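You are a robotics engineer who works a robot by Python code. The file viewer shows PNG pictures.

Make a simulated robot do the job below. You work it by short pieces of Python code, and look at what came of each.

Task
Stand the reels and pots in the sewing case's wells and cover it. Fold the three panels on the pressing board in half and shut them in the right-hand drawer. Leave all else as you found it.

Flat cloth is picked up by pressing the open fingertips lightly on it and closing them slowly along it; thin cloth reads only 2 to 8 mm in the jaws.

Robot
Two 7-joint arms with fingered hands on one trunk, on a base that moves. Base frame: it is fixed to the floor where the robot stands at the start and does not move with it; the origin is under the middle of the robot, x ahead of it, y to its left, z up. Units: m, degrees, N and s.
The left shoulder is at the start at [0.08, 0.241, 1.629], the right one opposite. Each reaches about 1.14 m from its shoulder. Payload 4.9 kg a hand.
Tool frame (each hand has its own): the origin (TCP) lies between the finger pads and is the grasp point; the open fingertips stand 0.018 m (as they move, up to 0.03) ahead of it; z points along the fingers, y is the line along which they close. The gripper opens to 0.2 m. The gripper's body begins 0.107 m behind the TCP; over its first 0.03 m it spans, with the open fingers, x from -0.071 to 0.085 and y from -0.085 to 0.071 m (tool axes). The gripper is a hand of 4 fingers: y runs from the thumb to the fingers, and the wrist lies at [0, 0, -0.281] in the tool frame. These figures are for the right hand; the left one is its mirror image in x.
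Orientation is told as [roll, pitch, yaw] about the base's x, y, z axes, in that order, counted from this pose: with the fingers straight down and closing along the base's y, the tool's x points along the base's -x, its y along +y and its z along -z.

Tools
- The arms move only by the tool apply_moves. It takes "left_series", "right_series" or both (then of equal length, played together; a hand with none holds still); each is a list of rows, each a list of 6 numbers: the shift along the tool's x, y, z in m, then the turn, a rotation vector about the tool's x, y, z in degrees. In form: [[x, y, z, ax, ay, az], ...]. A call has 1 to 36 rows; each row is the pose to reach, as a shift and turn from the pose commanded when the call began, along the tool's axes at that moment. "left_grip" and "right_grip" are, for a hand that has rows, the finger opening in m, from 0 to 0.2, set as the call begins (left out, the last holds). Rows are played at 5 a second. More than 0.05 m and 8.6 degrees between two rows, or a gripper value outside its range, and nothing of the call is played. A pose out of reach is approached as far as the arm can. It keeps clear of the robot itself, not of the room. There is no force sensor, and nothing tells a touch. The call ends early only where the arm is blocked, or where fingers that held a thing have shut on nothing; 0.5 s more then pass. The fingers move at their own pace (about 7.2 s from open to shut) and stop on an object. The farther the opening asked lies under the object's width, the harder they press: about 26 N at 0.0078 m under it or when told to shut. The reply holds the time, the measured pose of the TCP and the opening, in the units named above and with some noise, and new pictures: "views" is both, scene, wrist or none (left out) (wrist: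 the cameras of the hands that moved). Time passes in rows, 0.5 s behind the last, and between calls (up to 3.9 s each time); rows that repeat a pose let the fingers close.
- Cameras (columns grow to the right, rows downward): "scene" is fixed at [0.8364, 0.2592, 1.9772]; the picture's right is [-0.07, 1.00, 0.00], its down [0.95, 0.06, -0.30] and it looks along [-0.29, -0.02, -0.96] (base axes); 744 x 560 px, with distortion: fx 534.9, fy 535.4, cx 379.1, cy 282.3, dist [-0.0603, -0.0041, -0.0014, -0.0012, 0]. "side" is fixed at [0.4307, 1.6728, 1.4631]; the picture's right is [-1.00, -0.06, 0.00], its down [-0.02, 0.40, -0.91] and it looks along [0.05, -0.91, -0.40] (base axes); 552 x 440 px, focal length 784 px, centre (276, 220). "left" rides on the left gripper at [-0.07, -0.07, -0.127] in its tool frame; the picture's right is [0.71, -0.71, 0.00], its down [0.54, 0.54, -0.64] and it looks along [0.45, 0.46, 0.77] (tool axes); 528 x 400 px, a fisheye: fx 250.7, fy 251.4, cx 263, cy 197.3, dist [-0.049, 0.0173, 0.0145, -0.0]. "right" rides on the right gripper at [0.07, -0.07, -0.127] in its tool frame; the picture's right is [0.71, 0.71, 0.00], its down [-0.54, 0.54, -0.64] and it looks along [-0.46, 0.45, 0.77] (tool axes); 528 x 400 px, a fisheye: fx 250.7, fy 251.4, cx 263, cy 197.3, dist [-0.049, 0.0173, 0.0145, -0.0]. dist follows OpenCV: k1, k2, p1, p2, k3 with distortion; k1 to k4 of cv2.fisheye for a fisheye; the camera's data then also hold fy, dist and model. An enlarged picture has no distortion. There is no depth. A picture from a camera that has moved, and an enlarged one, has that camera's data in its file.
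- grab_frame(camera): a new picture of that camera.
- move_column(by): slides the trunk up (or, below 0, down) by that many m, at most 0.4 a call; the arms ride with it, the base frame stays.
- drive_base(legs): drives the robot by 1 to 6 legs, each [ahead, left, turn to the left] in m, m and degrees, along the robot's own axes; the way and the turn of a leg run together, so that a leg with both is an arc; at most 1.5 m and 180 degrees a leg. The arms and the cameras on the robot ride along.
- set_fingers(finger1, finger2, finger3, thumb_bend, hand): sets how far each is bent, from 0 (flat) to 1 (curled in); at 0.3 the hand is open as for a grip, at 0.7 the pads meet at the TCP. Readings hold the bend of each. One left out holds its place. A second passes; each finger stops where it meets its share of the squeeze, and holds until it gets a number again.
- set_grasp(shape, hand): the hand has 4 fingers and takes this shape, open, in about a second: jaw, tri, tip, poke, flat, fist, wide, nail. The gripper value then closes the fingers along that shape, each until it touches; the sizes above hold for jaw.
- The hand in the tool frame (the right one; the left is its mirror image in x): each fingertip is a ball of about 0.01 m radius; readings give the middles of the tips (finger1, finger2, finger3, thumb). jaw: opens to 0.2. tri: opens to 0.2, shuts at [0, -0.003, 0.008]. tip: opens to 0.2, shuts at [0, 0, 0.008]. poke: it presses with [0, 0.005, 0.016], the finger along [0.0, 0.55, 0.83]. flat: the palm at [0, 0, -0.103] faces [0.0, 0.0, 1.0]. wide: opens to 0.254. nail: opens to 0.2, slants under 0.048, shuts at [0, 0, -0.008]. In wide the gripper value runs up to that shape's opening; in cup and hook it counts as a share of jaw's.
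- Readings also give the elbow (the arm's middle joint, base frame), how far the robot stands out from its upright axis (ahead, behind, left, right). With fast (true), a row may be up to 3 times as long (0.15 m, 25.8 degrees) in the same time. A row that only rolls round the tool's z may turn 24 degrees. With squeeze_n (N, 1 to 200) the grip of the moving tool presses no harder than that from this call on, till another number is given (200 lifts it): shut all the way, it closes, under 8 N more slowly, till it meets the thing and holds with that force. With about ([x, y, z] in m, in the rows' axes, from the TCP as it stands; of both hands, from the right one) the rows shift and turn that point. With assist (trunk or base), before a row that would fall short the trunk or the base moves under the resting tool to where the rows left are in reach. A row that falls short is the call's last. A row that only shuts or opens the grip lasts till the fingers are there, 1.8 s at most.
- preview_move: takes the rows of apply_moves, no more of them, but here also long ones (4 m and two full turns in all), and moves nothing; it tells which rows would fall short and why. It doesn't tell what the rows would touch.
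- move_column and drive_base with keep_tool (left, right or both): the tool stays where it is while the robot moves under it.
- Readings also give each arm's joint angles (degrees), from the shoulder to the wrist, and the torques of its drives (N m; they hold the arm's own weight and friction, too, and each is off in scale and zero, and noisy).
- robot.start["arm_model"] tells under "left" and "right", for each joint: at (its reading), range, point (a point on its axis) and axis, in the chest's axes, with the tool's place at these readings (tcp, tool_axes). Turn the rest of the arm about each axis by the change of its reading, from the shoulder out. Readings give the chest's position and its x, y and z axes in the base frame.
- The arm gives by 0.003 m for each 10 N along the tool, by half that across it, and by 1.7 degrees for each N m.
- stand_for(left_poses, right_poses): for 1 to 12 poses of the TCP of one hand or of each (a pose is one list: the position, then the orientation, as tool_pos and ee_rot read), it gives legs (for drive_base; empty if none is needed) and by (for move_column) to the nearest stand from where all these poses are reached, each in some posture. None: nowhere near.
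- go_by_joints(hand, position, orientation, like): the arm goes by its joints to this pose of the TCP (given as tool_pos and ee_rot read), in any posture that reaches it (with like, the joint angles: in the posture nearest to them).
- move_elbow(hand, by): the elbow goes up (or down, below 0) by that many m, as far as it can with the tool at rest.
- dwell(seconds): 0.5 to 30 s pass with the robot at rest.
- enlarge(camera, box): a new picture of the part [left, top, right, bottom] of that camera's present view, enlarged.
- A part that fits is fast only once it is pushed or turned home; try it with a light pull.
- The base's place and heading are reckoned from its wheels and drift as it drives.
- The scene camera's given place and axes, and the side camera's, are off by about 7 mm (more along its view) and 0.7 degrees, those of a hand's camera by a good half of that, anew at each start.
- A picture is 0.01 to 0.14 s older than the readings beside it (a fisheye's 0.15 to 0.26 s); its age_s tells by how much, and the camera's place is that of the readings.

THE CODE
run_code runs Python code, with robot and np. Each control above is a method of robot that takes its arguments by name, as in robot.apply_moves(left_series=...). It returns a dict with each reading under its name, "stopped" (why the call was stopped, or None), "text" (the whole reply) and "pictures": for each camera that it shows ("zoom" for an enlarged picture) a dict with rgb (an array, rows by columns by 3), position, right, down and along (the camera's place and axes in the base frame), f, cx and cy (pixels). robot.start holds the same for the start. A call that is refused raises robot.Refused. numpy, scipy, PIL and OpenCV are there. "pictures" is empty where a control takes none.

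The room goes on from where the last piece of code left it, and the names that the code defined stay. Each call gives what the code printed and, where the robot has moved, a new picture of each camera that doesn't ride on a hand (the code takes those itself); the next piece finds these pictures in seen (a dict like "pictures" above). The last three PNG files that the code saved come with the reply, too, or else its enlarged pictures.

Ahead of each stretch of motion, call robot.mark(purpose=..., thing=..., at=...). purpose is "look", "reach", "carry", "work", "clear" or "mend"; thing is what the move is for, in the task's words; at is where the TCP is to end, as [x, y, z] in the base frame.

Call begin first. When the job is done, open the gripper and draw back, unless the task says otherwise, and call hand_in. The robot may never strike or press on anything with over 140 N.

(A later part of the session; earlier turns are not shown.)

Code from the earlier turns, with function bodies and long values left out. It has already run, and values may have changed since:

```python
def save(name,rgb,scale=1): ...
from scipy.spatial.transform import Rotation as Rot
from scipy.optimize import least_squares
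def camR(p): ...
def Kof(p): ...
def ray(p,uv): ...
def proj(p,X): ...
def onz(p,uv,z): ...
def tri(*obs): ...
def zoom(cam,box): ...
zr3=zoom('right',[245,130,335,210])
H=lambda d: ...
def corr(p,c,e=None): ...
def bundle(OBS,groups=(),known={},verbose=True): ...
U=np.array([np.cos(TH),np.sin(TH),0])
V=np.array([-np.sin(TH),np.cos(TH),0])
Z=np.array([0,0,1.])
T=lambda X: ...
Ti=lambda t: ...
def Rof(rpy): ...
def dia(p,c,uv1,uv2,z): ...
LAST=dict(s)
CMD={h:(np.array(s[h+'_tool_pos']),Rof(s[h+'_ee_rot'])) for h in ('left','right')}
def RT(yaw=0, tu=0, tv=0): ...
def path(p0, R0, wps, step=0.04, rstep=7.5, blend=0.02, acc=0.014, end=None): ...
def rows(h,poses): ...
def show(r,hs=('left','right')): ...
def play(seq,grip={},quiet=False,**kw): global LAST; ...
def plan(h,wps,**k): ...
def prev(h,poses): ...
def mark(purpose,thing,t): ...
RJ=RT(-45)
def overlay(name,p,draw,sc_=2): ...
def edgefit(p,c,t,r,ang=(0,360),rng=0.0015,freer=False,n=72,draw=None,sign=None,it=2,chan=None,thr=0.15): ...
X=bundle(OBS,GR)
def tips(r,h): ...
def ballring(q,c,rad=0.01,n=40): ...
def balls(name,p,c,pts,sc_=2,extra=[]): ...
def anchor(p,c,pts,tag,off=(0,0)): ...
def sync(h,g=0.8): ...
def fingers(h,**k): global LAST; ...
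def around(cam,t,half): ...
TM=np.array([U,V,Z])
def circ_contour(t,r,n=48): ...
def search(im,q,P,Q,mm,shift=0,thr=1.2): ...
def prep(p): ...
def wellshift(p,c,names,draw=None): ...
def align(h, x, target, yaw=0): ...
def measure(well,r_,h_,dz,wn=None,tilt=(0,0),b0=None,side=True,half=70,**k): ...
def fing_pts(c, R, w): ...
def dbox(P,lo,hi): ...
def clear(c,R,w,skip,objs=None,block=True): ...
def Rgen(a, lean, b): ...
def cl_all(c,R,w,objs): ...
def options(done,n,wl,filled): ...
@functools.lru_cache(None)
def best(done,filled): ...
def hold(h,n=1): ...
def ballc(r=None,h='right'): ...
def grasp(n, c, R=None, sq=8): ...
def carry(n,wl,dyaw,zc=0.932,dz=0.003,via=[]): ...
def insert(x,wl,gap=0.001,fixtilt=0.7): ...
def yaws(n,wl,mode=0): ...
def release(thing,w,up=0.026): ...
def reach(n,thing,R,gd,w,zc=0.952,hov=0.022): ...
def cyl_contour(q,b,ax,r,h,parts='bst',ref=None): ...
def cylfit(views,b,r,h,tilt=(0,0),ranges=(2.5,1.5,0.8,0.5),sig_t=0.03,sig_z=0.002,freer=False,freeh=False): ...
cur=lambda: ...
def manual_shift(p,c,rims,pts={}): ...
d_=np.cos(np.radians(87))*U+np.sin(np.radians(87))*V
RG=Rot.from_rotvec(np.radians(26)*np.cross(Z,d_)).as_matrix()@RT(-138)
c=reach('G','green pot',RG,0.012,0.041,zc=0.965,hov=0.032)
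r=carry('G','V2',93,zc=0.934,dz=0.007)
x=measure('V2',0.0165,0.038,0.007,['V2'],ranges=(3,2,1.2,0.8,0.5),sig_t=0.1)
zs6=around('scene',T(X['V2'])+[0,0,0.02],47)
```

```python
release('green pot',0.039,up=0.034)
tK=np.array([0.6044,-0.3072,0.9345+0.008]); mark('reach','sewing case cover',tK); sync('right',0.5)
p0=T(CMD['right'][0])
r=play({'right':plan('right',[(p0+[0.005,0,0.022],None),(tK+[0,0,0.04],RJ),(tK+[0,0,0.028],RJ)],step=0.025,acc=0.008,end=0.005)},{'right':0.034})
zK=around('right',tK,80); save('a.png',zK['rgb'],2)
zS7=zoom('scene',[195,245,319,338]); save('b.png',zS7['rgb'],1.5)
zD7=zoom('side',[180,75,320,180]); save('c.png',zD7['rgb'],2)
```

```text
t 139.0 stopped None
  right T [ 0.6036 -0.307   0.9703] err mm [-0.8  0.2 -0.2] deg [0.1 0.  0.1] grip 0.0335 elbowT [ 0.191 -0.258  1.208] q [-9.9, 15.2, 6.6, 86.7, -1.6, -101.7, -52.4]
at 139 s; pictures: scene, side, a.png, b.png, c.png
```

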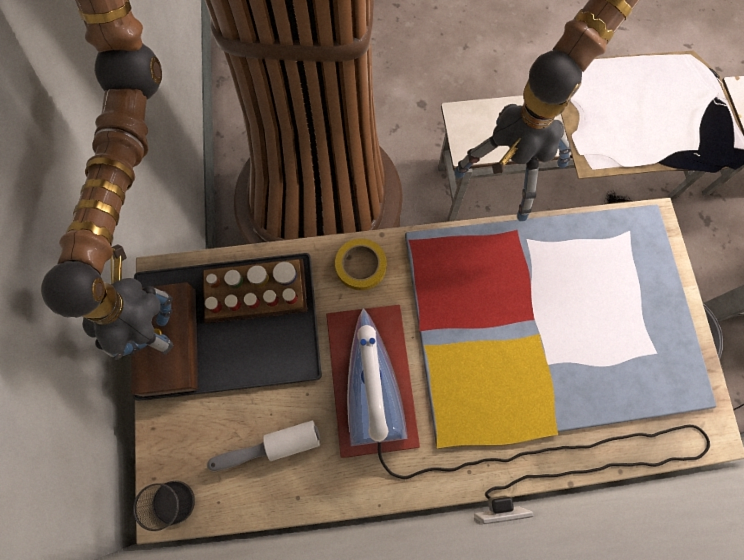

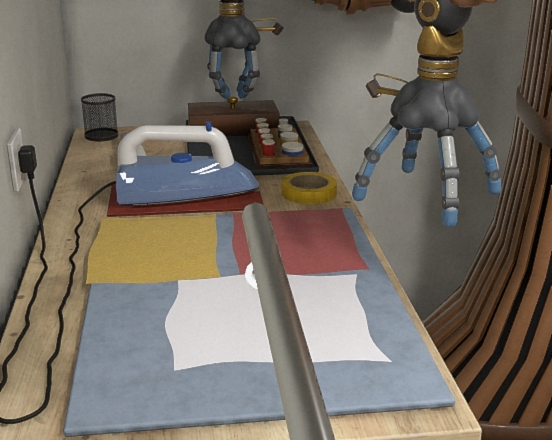

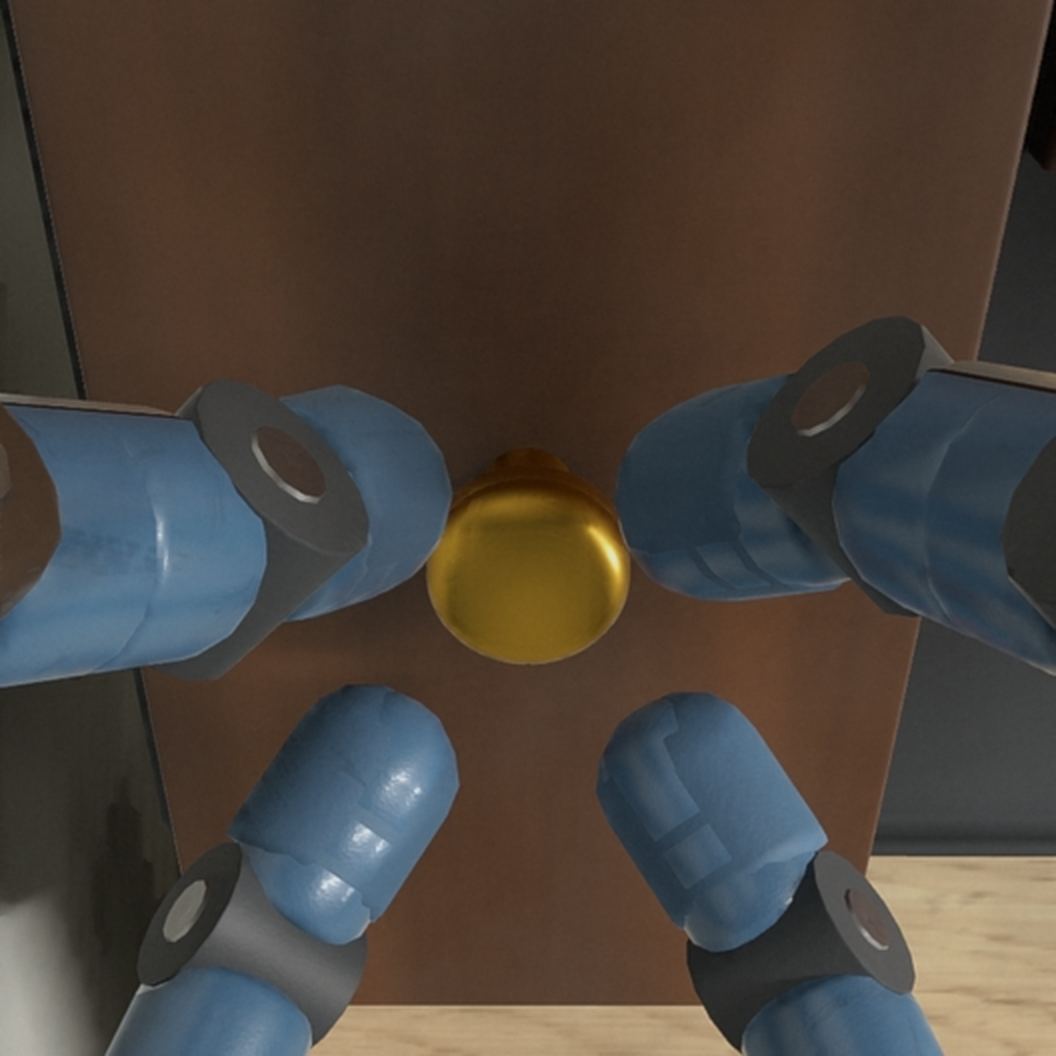

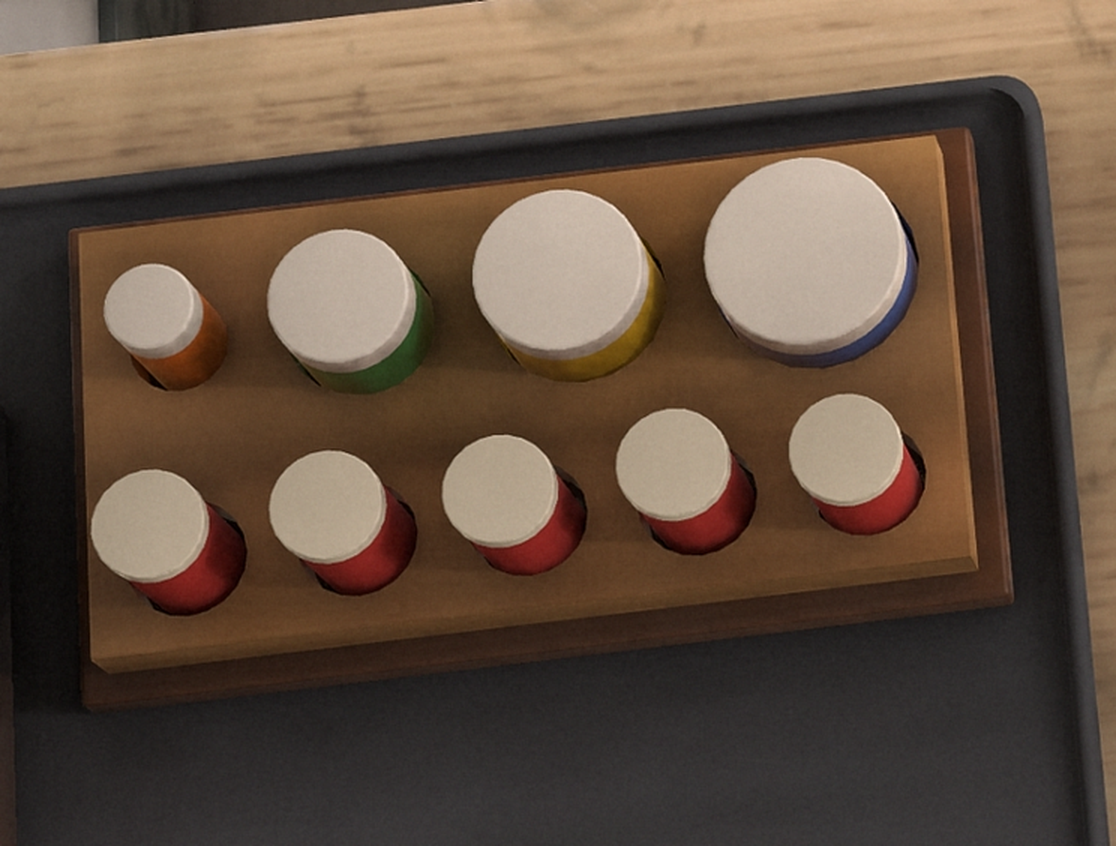

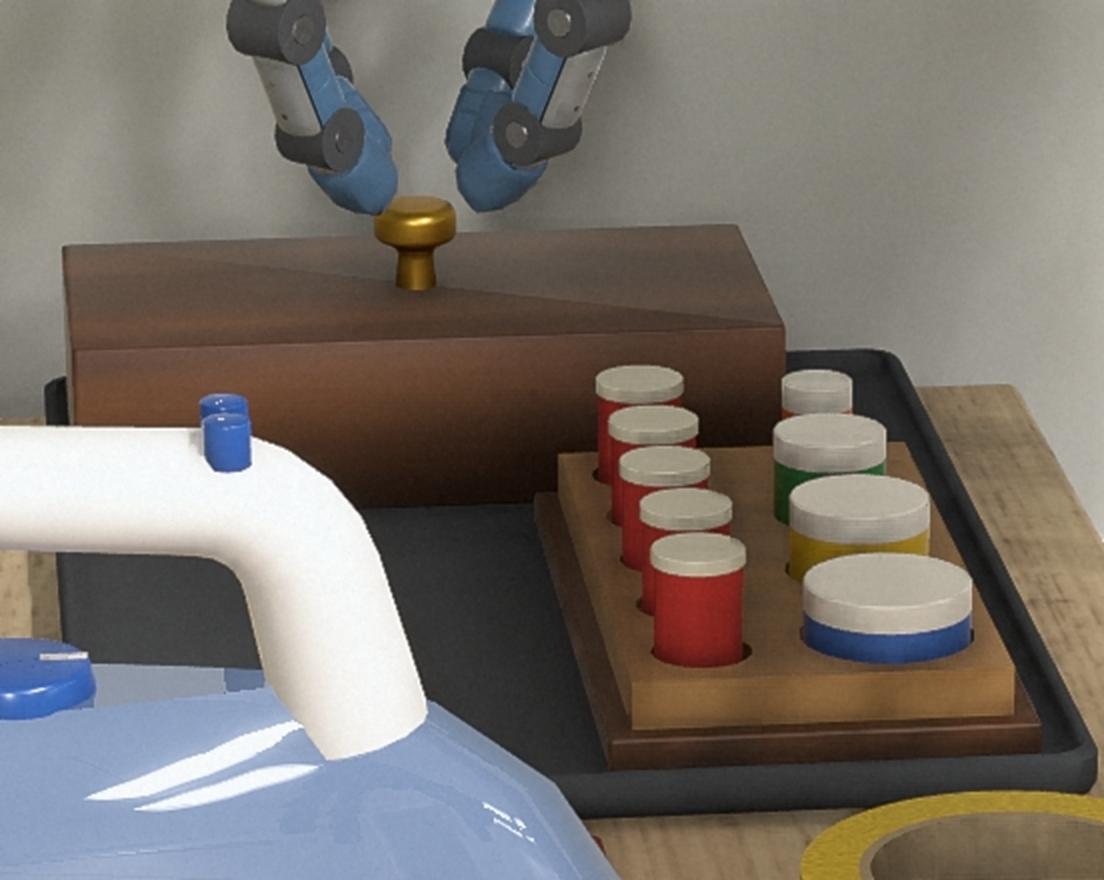

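```python
for n,a,b in [('G',(337,290),(830,430)),('O',(150,304),(817,380)),('Y',(556,269),(859,492)),('B',(803,251),(887,577)),('W1',(148,523),(639,378)),('W3',(498,487),(664,460)),('W5',(843,446),(698,548))]:
    P,e=tri((corr(zS7,'scene'),np.array(a)/1.5),(corr(zD7,'side'),np.array(b)/2)); print(n,T(P),e)
t,r_,uv,k=edgefit(zK,'right',[0.6044,-0.3075,0.9435],0.0123,ang=(-90,90),freer=True); print(t,r_,k)
print(T(onz(corr(zK,'right'),(0,0),0.9232)))
for uv in [(20,0),(85,395),(178,870),(1052,0),(975,360),(872,855),(500,1005)]: print(T(onz(corr(zK,'right'),np.array(uv)/2,0.9232)))
```

```text
G [ 0.4946 -0.1565  0.9191] [0.0007, 0.0007]
O [ 0.4931 -0.1992  0.9212] [0.0003, 0.0003]
Y [ 0.4938 -0.1062  0.9161] [0.0, 0.0]
B [ 0.4939 -0.0494  0.9096] [0.0001, 0.0001]
W1 [ 0.5464 -0.2006  0.9232] [0.0002, 0.0002]
W3 [ 0.5476 -0.1208  0.923 ] [0.0004, 0.0004]
W5 [ 0.5471 -0.0416  0.9227] [0.0002, 0.0002]
[ 0.6059 -0.3072  0.9435] 0.01296867523944167 (34, 36)
[ 0.5442 -0.366   0.9232]
[ 0.5442 -0.3638  0.9232]
[ 0.5912 -0.3651  0.9232]
[ 0.6775 -0.3649  0.9232]
[ 0.5432 -0.2498  0.9232]
[ 0.5854 -0.2496  0.9232]
[ 0.6733 -0.2486  0.9232]
[ 0.7116 -0.3107  0.9232]
at 139 s; pictures: none, as the robot has not moved
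```

```python
grasp('K',[0.6048,-0.3072,0.9348],sq=16)
save('a.png',around('side',tK,37)['rgb'],1.5)
```

```text
t 142.4 stopped None
  right T [ 0.6048 -0.3071  0.943 ] err mm [-0.   0.1  0.2] deg [ 0.1 -0.1  0. ] grip 0.0175 elbowT [ 0.19  -0.258  1.208] q [-9.8, 15.0, 6.5, 83.2, -1.5, -97.9, -52.3]
[[0.0145, 0.0, 0.0068], [-0.0002, 0.0169, 0.0073], [-0.0166, 0.0005, 0.0069], [0.0002, -0.0162, 0.0068]] centre [ 0.6054 -0.3073  0.9361]
at 142 s; pictures: scene, side, a.png
```

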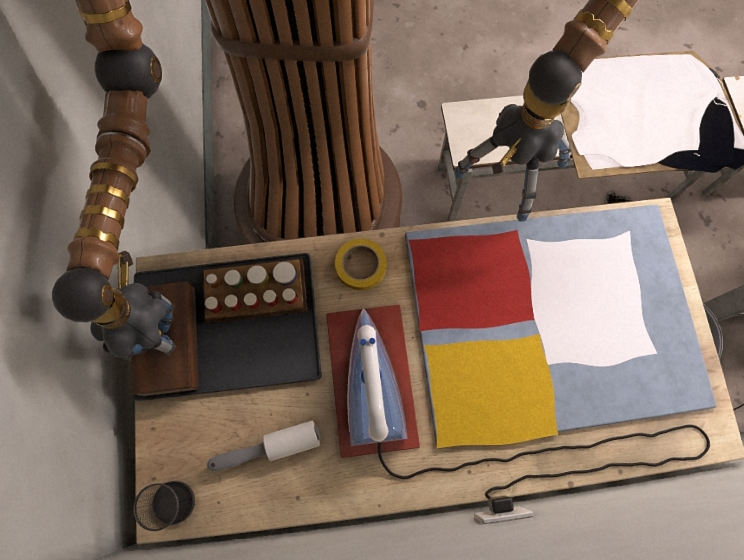

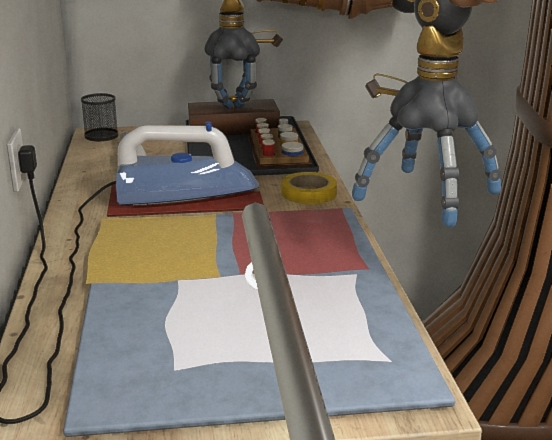

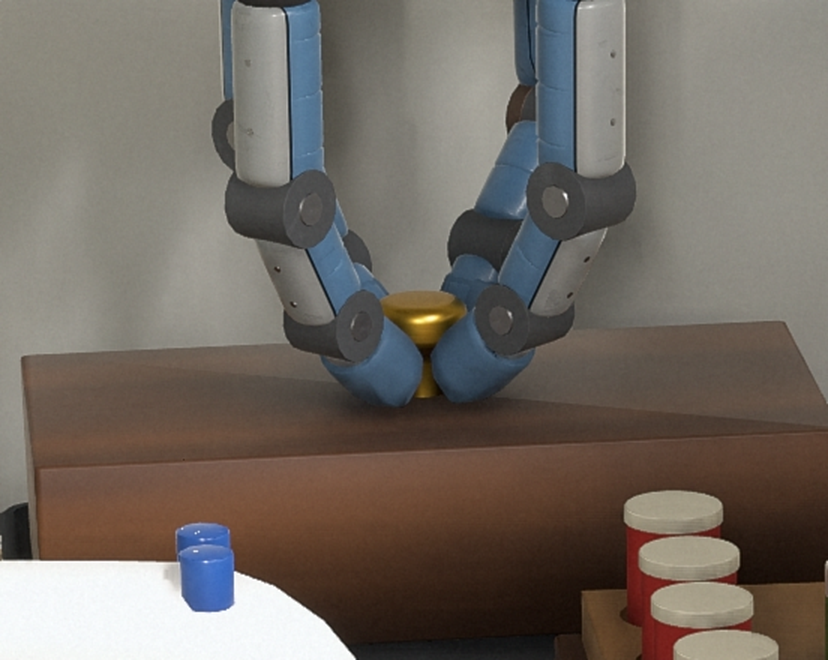

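```python
tC=np.array([0.516,-0.1205,0.95]); mark('carry','sewing case cover',tC); sync('right',0.5)
p0=T(CMD['right'][0])
q=plan('right',[(p0+[0,0.003,0.07],RJ),((0.585,-0.25,p0[2]+0.074),RT(-30)),((0.5155,-0.1205,p0[2]+0.072),RT(45)),((0.5155,-0.1205,p0[2]+0.060),RT(45))],step=0.025,acc=0.007,rstep=6,end=0.004)
print(len(q),prev('right',q)[:80])
r=play({'right':q}); print(r['right_fingertips'])
zS8=zoom('scene',[180,235,330,348]); save('a.png',zS8['rgb'],2)
zD8=zoom('side',[235,85,335,180]); save('b.png',zD8['rgb'],2)
gR=robot.grab_frame(camera='right')['pictures']['right']; save('c.png',gR['rgb'],2)
```

```text
24 every row is in reach
right fingertips at the last pose, as now bent (base frame
t 147.5 stopped None
  right T [ 0.5155 -0.1206  1.0026] err mm [ 0.  -0.1 -0.3] deg [-0.1  0.1 -0.1] grip 0.0175 elbowT [ 0.125 -0.236  1.19 ] q [-15.1, 6.6, -11.5, 102.5, 1.3, -108.9, -118.4]
[[0.0145, 0.0, 0.0068], [-0.0002, 0.0169, 0.0073], [-0.0175, -0.0002, 0.007], [0.0002, -0.0162, 0.0068]]
at 148 s; pictures: scene, side, a.png, b.png, c.png
```

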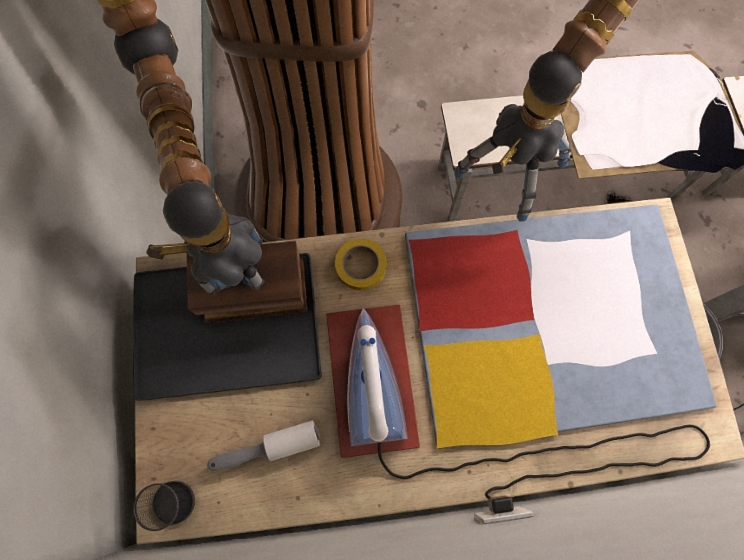

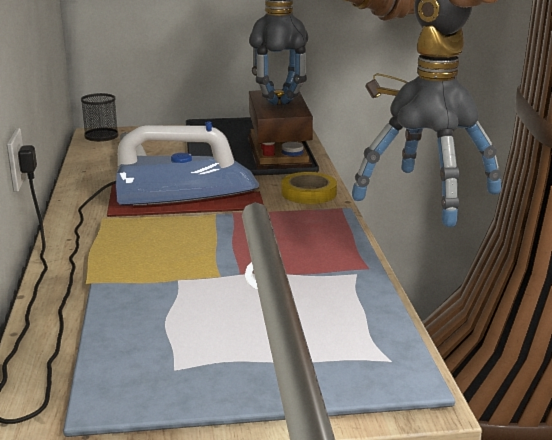

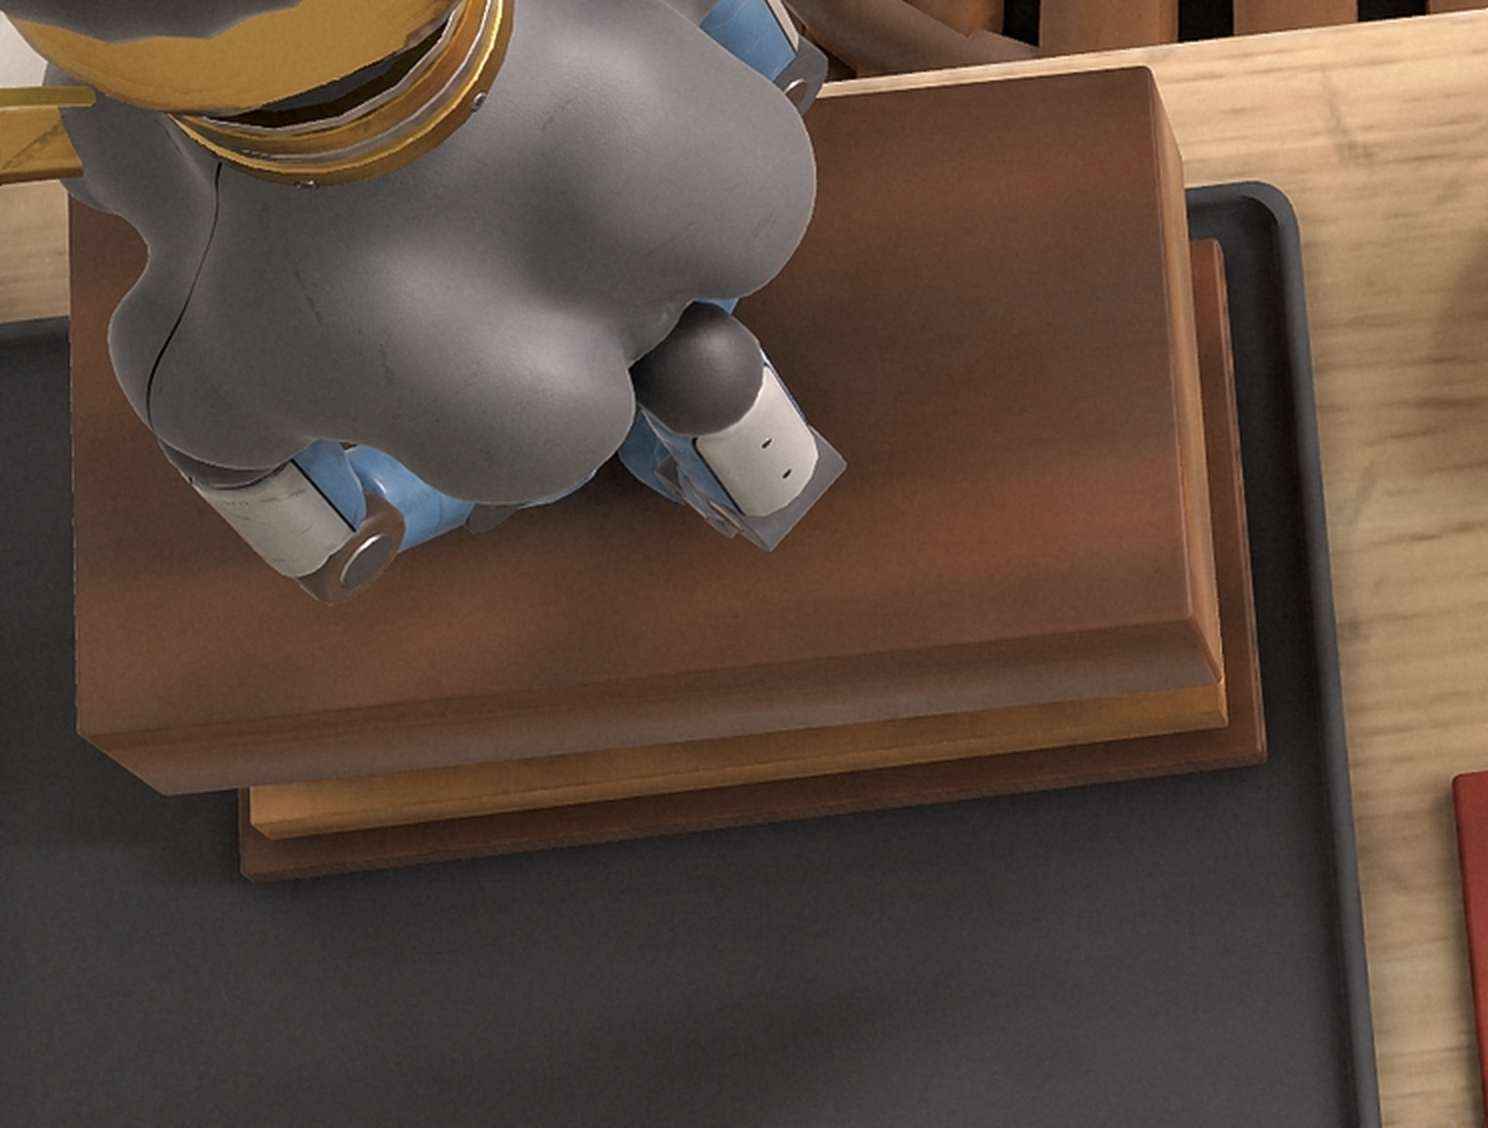

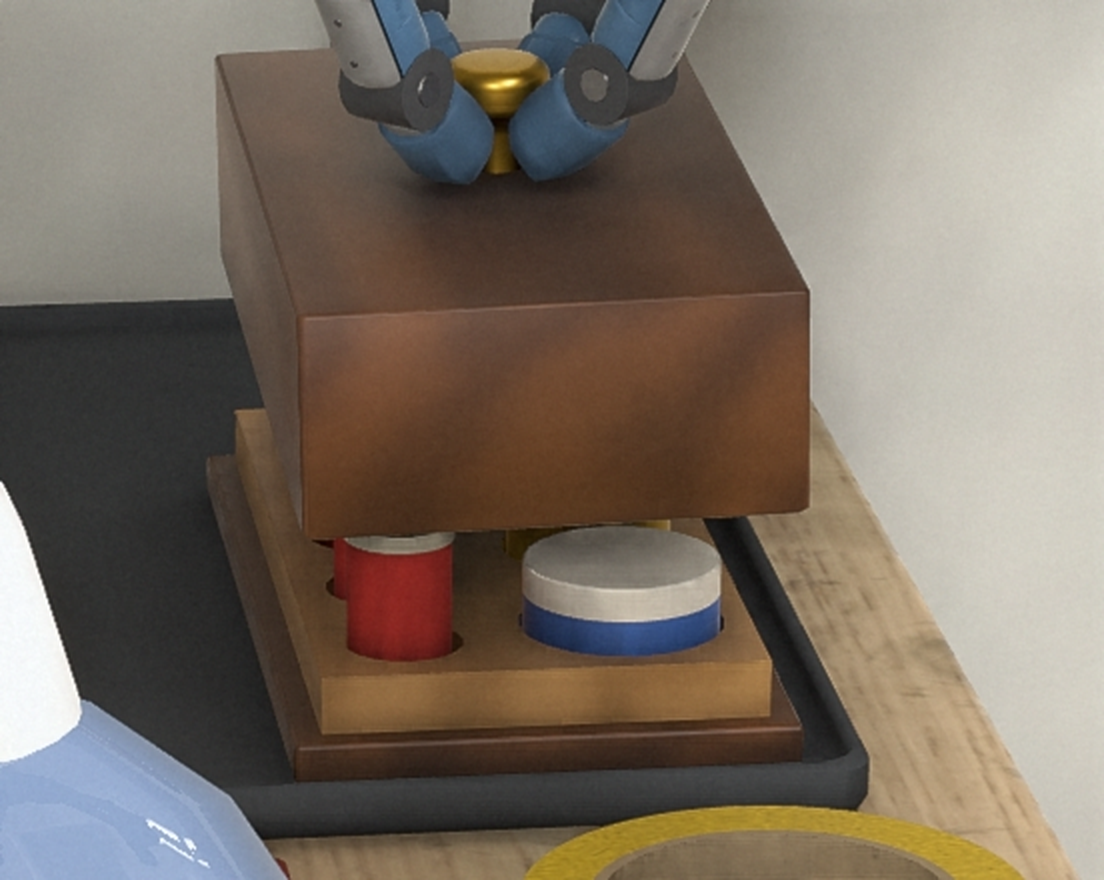

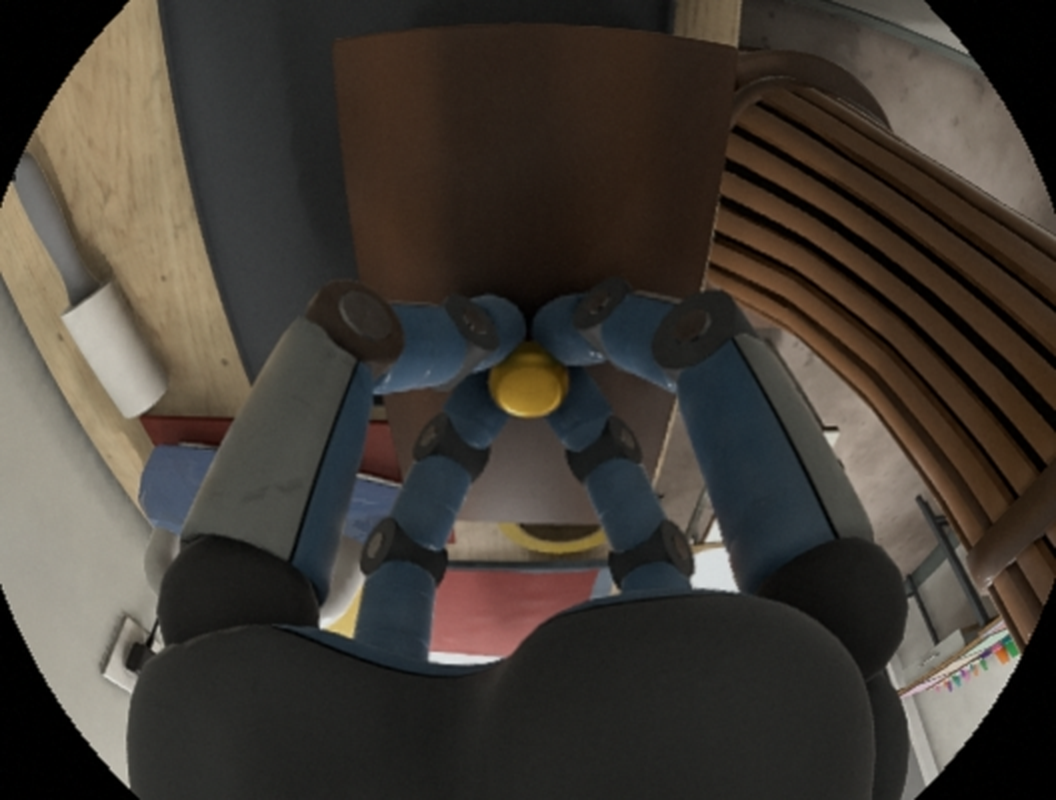

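```python
def boxfit(obs,x0,dims,free_dims=True,level=False):
    # obs: (picture, camera, {(su,sv,top): uv at 2x}); x: middle of the bottom, rotation vector (table frame)
    def pts(x,keys): 
        R=Rot.from_rotvec(x[3:6]).as_matrix(); return np.array([x[:3]+R@np.array([a*x[6]/2,b*x[7]/2,c*x[8]]) for a,b,c in keys])
    def f(x):
        r=[]
        for p,c,d in obs:
            q=corr(p,c); P=pts(x,list(d)); e=(proj(q,P@TM).reshape(-1,2)-np.array(list(d.values()))/2)/q['f']*np.linalg.norm(P@TM-q['position'],axis=1)[:,None]; r+=list(e.ravel()/0.0003)
        r+=list((x[6:]-dims)/(0.001 if free_dims else 1e-5))
        if level: r+=list(x[3:5]/1e-4)
        return np.array(r)
    so=least_squares(f,[*x0,0,0,0,*dims],x_scale=1e-3); x=so.x
    print('mid',x[:3],'rot deg',np.degrees(x[3:6]).round(2),'dims',x[6:],'rms',np.sqrt(np.mean(so.fun**2)).round(2)); return x
xb=boxfit([(zS8,'scene',{(1,-1,0):(270,838),(1,-1,1):(250,824),(1,1,0):(1228,724)}),
 (zS7,'scene',{k:(v[0]*2/1.5,v[1]*2/1.5) for k,v in {(-1,-1,1):(79,233),(-1,1,1):(936,136),(1,-1,1):(91,659),(1,1,1):(968,557)}.items()}),
 (zD8,'side',{(1,1,1):(321,678),(-1,1,1):(771,658),(1,1,0):(322,733),(-1,1,0):(770,714),(1,-1,1):(235,411)})],[0.516,-0.1205,0.879],np.array([0.106,0.206,0.0144]),level=True)
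xc=boxfit([(zS8,'scene',{(-1,1,1):(1149,66),(1,1,1):(1188,620),(1,-1,1):(77,735),(1,-1,0):(164,796),(1,1,0):(1222,680),(-1,1,0):(1183,160)}),
 (zD8,'side',{(1,1,1):(300,318),(-1,1,1):(809,291),(1,1,0):(303,541),(-1,1,0):(809,512),(1,-1,1):(216,56),(1,-1,0):(220,253)})],[0.516,-0.1205,0.93],np.array([0.1165,0.216,0.053]))
```

```text
mid [ 0.5156 -0.1209  0.8797] rot deg [0.   0.   0.04] dims [0.1054 0.2055 0.0135] rms 0.68
mid [ 0.5137 -0.1208  0.9317] rot deg [-1.05  1.05 -0.34] dims [0.1162 0.2164 0.0528] rms 1.31
at 148 s; pictures: none, as the robot has not moved
```

```python
def boxalign(xc,target,yaw):
    dRt=Rot.from_rotvec([0,0,yaw]).as_matrix()@Rot.from_rotvec(xc[3:6]).as_matrix().T; dR=TM.T@dRt@TM
    p,R=CMD['right']; return T(Ti(np.array(target))+dR@(p-Ti(xc[:3]))),dR@R
tp,Rn=boxalign(xc,[xb[0],xb[1],0.8975],xb[5])
r=play({'right':plan('right',[(tp+[0,0,0.024],Rn),(tp,Rn)],step=0.008,acc=0.003,blend=0.004)}); print(r['right_fingertips'])
zS9=zoom('scene',[190,240,320,338]); save('a.png',zS9['rgb'],2)
zD9=zoom('side',[240,100,325,180]); save('b.png',zD9['rgb'],2)
```

```text
t 149.2 stopped None
  right T [ 0.516  -0.1223  0.9686] err mm [-0.1 -0.4 -0.1] deg [-0.3  0.1 -0.1] grip 0.0177 elbowT [ 0.112 -0.238  1.187] q [-14.6, 5.0, -11.3, 99.6, 1.6, -103.1, -119.5]
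[[0.0145, 0.0, 0.0068], [-0.0002, 0.0169, 0.0073], [-0.0173, -0.0006, 0.0071], [0.0002, -0.0162, 0.0068]]
at 149 s; pictures: scene, side, a.png, b.png
```

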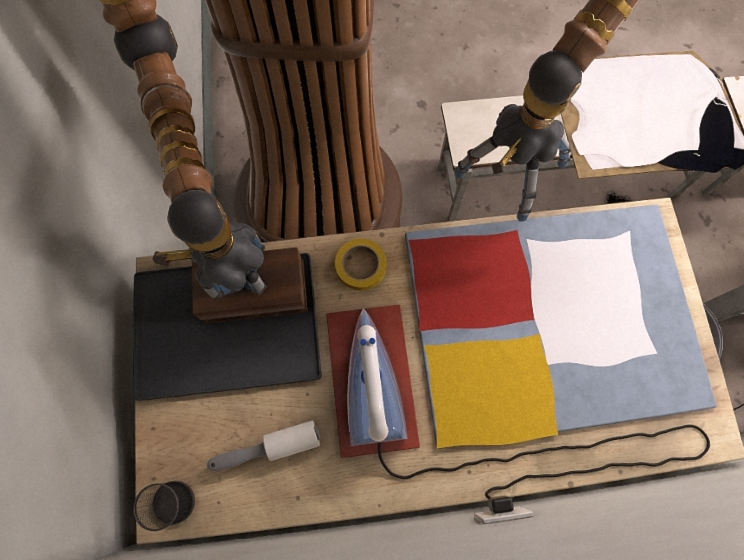

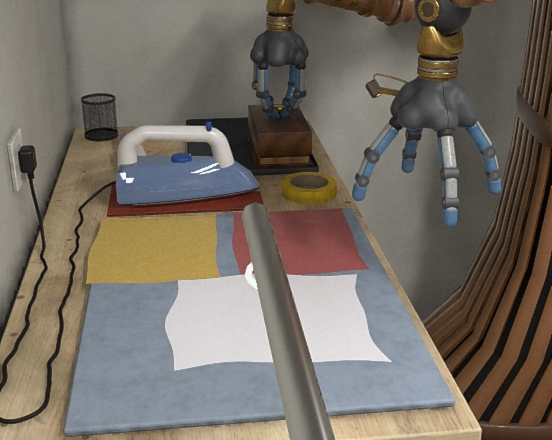

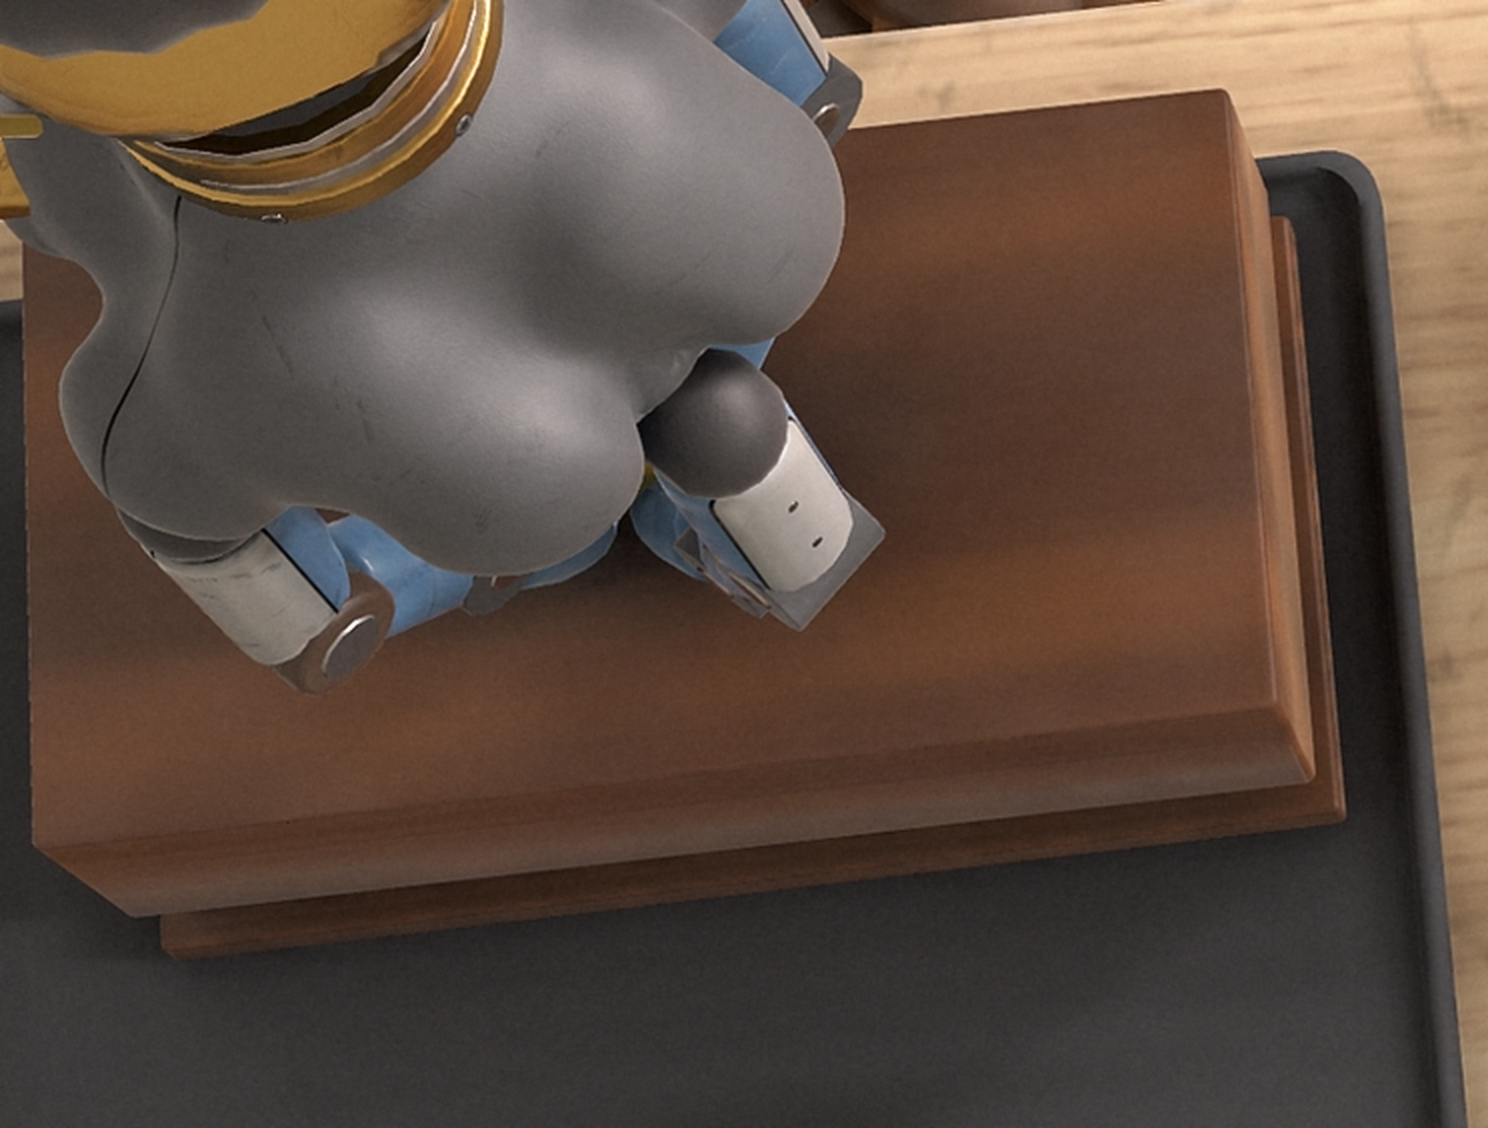

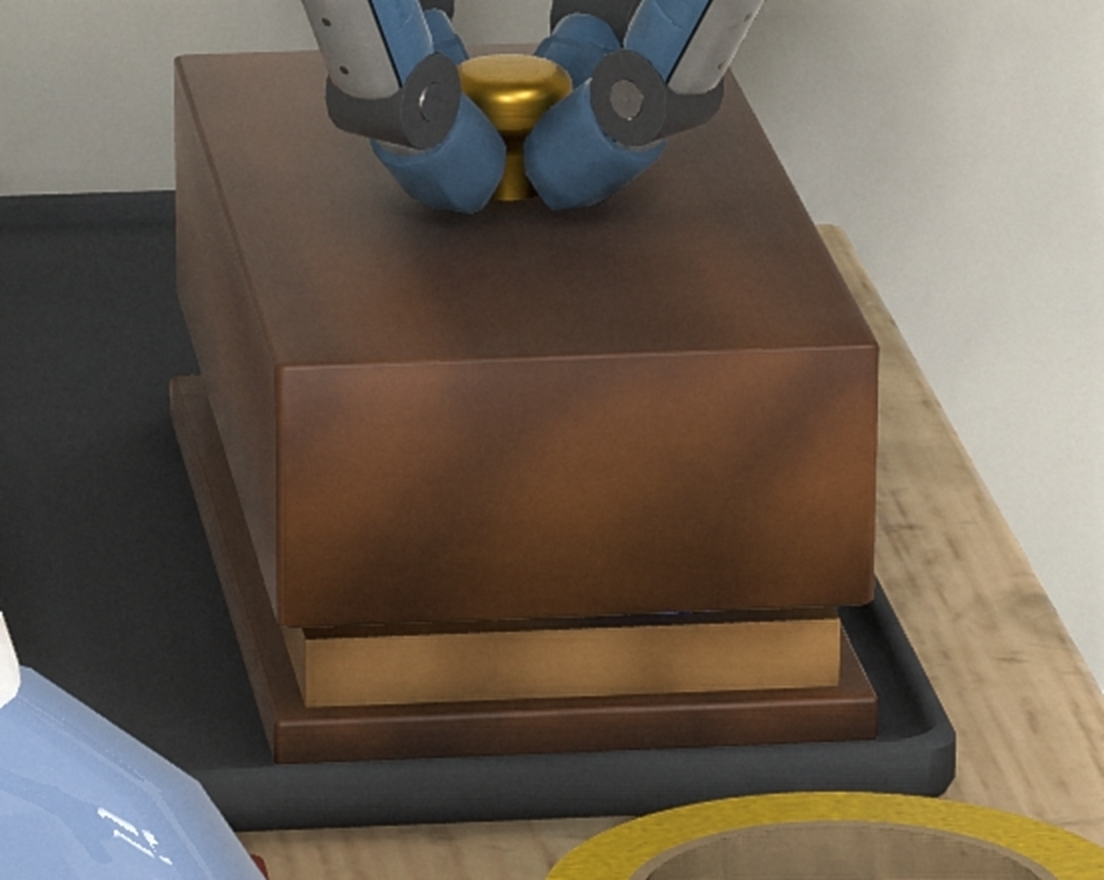

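```python
xp=boxfit([(zS9,'scene',{(-1,1,1):(1286,217),(1,1,0):(1347,820),(1,1,1):(1338,811),(1,-1,1):(161,946),(1,-1,0):(177,958)}),
 (zD9,'side',{(1,1,1):(277,722),(-1,1,1):(876,698),(1,1,0):(277,763),(-1,1,0):(876,738),(1,-1,1):(170,378)})],[0.516,-0.1205,0.87],np.array([0.1162,0.2164,0.008]),level=True)
xc=boxfit([(zS9,'scene',{(-1,1,1):(1226,89),(1,1,1):(1275,706),(1,-1,1):(33,845),(1,-1,0):(134,917),(1,1,0):(1314,779)}),
 (zD9,'side',{(1,1,1):(278,366),(-1,1,1):(879,346),(1,1,0):(278,629),(-1,1,0):(875,604),(1,-1,1):(175,57)})],[0.516,-0.1205,0.8975],np.array([0.1162,0.2164,0.0528]))
assert np.abs(xc[:2]-xp[:2]).max()<0.0015
ztop=xp[2]+xp[8]
tp,Rn=boxalign(xc,[xp[0],xp[1],0.8955],xp[5])
r=play({'right':plan('right',[(tp,Rn),(tp+[0,0,ztop-0.8955-0.0003],Rn)],step=0.004,acc=0.0016,blend=0.001)}); print(r['right_fingertips'],r['right_joint torques'])
save('b.png',zoom('side',[240,100,325,180])['rgb'],2)
```

```text
mid [ 0.5156 -0.1209  0.8703] rot deg [-0.    0.    0.08] dims [0.1182 0.2186 0.0085] rms 0.97
mid [ 0.5151 -0.1215  0.8975] rot deg [-0.06  0.07 -0.13] dims [0.1166 0.2163 0.0531] rms 0.79
t 151.0 stopped None
  right T [ 0.517  -0.1211  0.9504] err mm [0.4 0.3 0.8] deg [ 0.  -0.   0.2] grip 0.0177 elbowT [ 0.111 -0.238  1.187] q [-14.5, 4.7, -11.3, 97.3, 1.9, -100.5, -120.1]
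[[0.0145, 0.0, 0.0068], [-0.0002, 0.0169, 0.0073], [-0.0173, -0.0006, 0.0071], [0.0002, -0.0162, 0.0068]] [1.65, 12.94, 1.04, 13.43, -0.09, -0.28, 0.1]
at 151 s; pictures: scene, side, b.png
```

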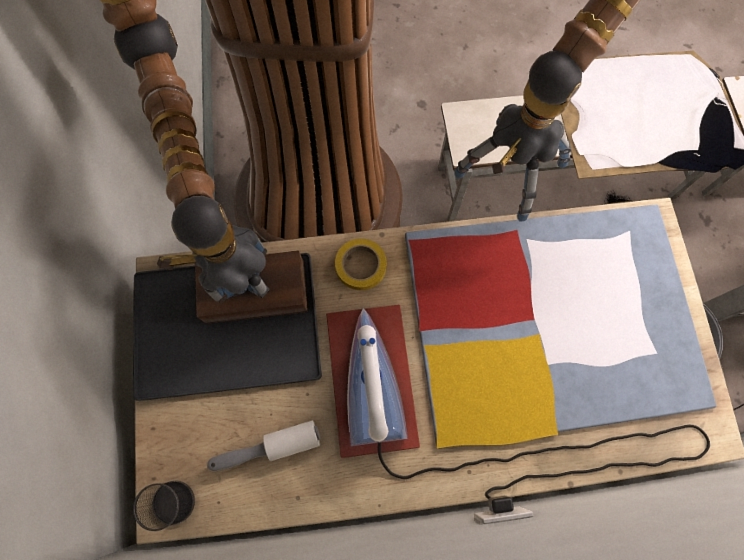

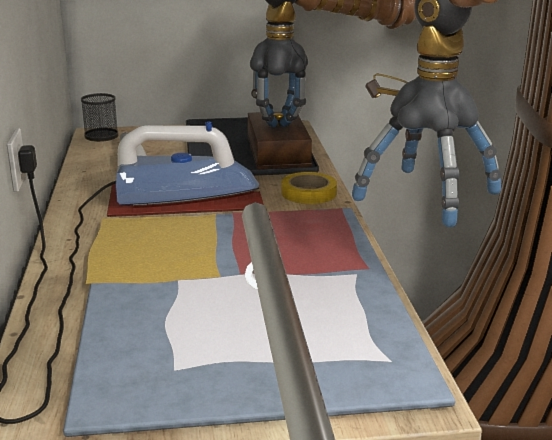

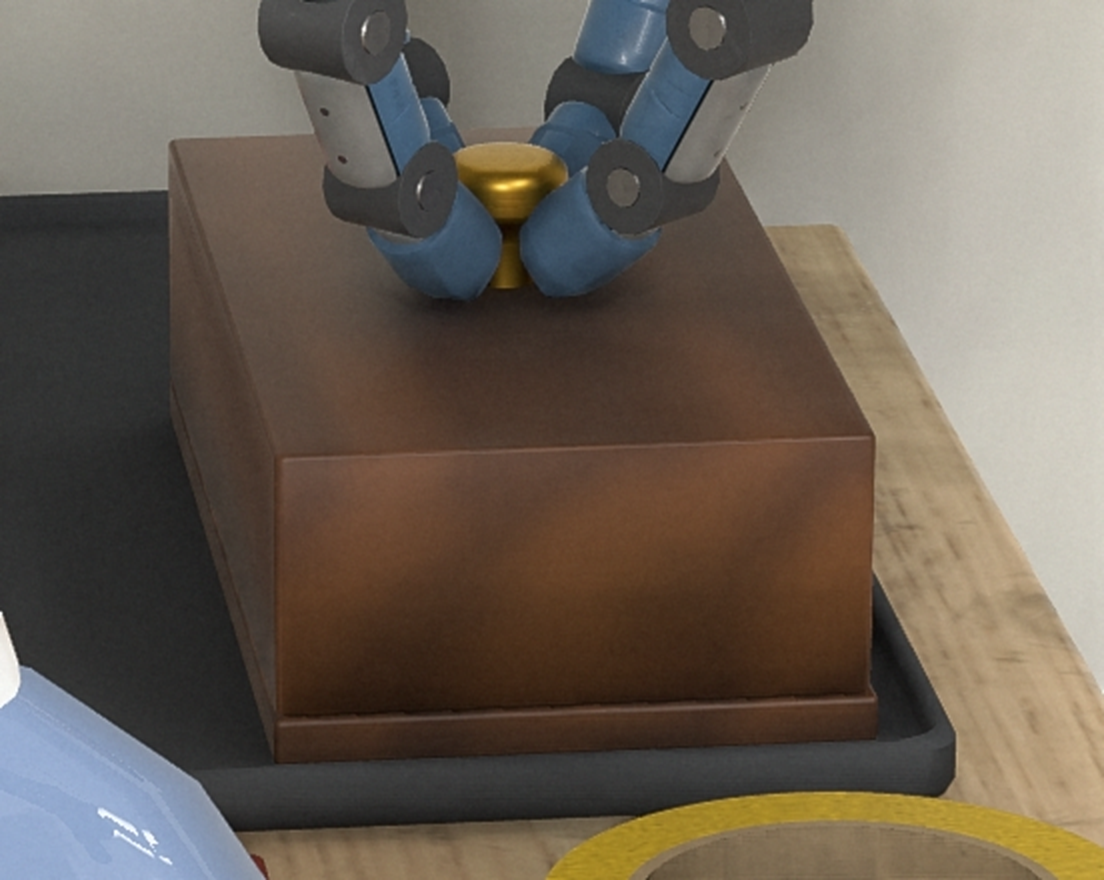

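```python
release('sewing case cover',0.04,up=0.05)
zB1=zoom('scene',[400,60,620,240]); save('a.png',zB1['rgb'],2)
zB2=zoom('side',[330,0,552,440]); save('b.png',zB2['rgb'],2)
gL=robot.grab_frame(camera='left')['pictures']['left']; save('c.png',gL['rgb'],2)
q=corr(zr3,'right')
for uv in [(205,420),(330,405),(470,470),(570,520),(755,700),(755,750),(0,285),(985,885),(1045,922)]:
    o,d=ray(q,np.array(uv)/2); o=T(o); d=T(d); print(uv,[ (o+d*(u_-o[0])/d[0]).round(3).tolist() for u_ in (0.40,0.42,0.44)])
```

```text
(205, 420) [[0.4, -0.204, 0.826], [0.42, -0.19, 0.785], [0.44, -0.176, 0.744]]
(330, 405) [[0.4, -0.179, 0.798], [0.42, -0.163, 0.754], [0.44, -0.146, 0.71]]
(470, 470) [[0.4, -0.151, 0.791], [0.42, -0.131, 0.746], [0.44, -0.111, 0.701]]
(570, 520) [[0.4, -0.129, 0.787], [0.42, -0.106, 0.741], [0.44, -0.084, 0.696]]
(755, 700) [[0.4, -0.092, 0.809], [0.42, -0.065, 0.766], [0.44, -0.039, 0.723]]
(755, 750) [[0.4, -0.096, 0.825], [0.42, -0.069, 0.784], [0.44, -0.043, 0.743]]
(0, 285) [[0.4, -0.239, 0.823], [0.42, -0.229, 0.782], [0.44, -0.22, 0.74]]
(985, 885) [[0.4, -0.043, 0.824], [0.42, -0.011, 0.782], [0.44, 0.021, 0.741]]
(1045, 922) [[0.4, -0.029, 0.824], [0.42, 0.005, 0.783], [0.44, 0.039, 0.741]]
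at 154 s; pictures: scene, side, a.png, b.png, c.png
```

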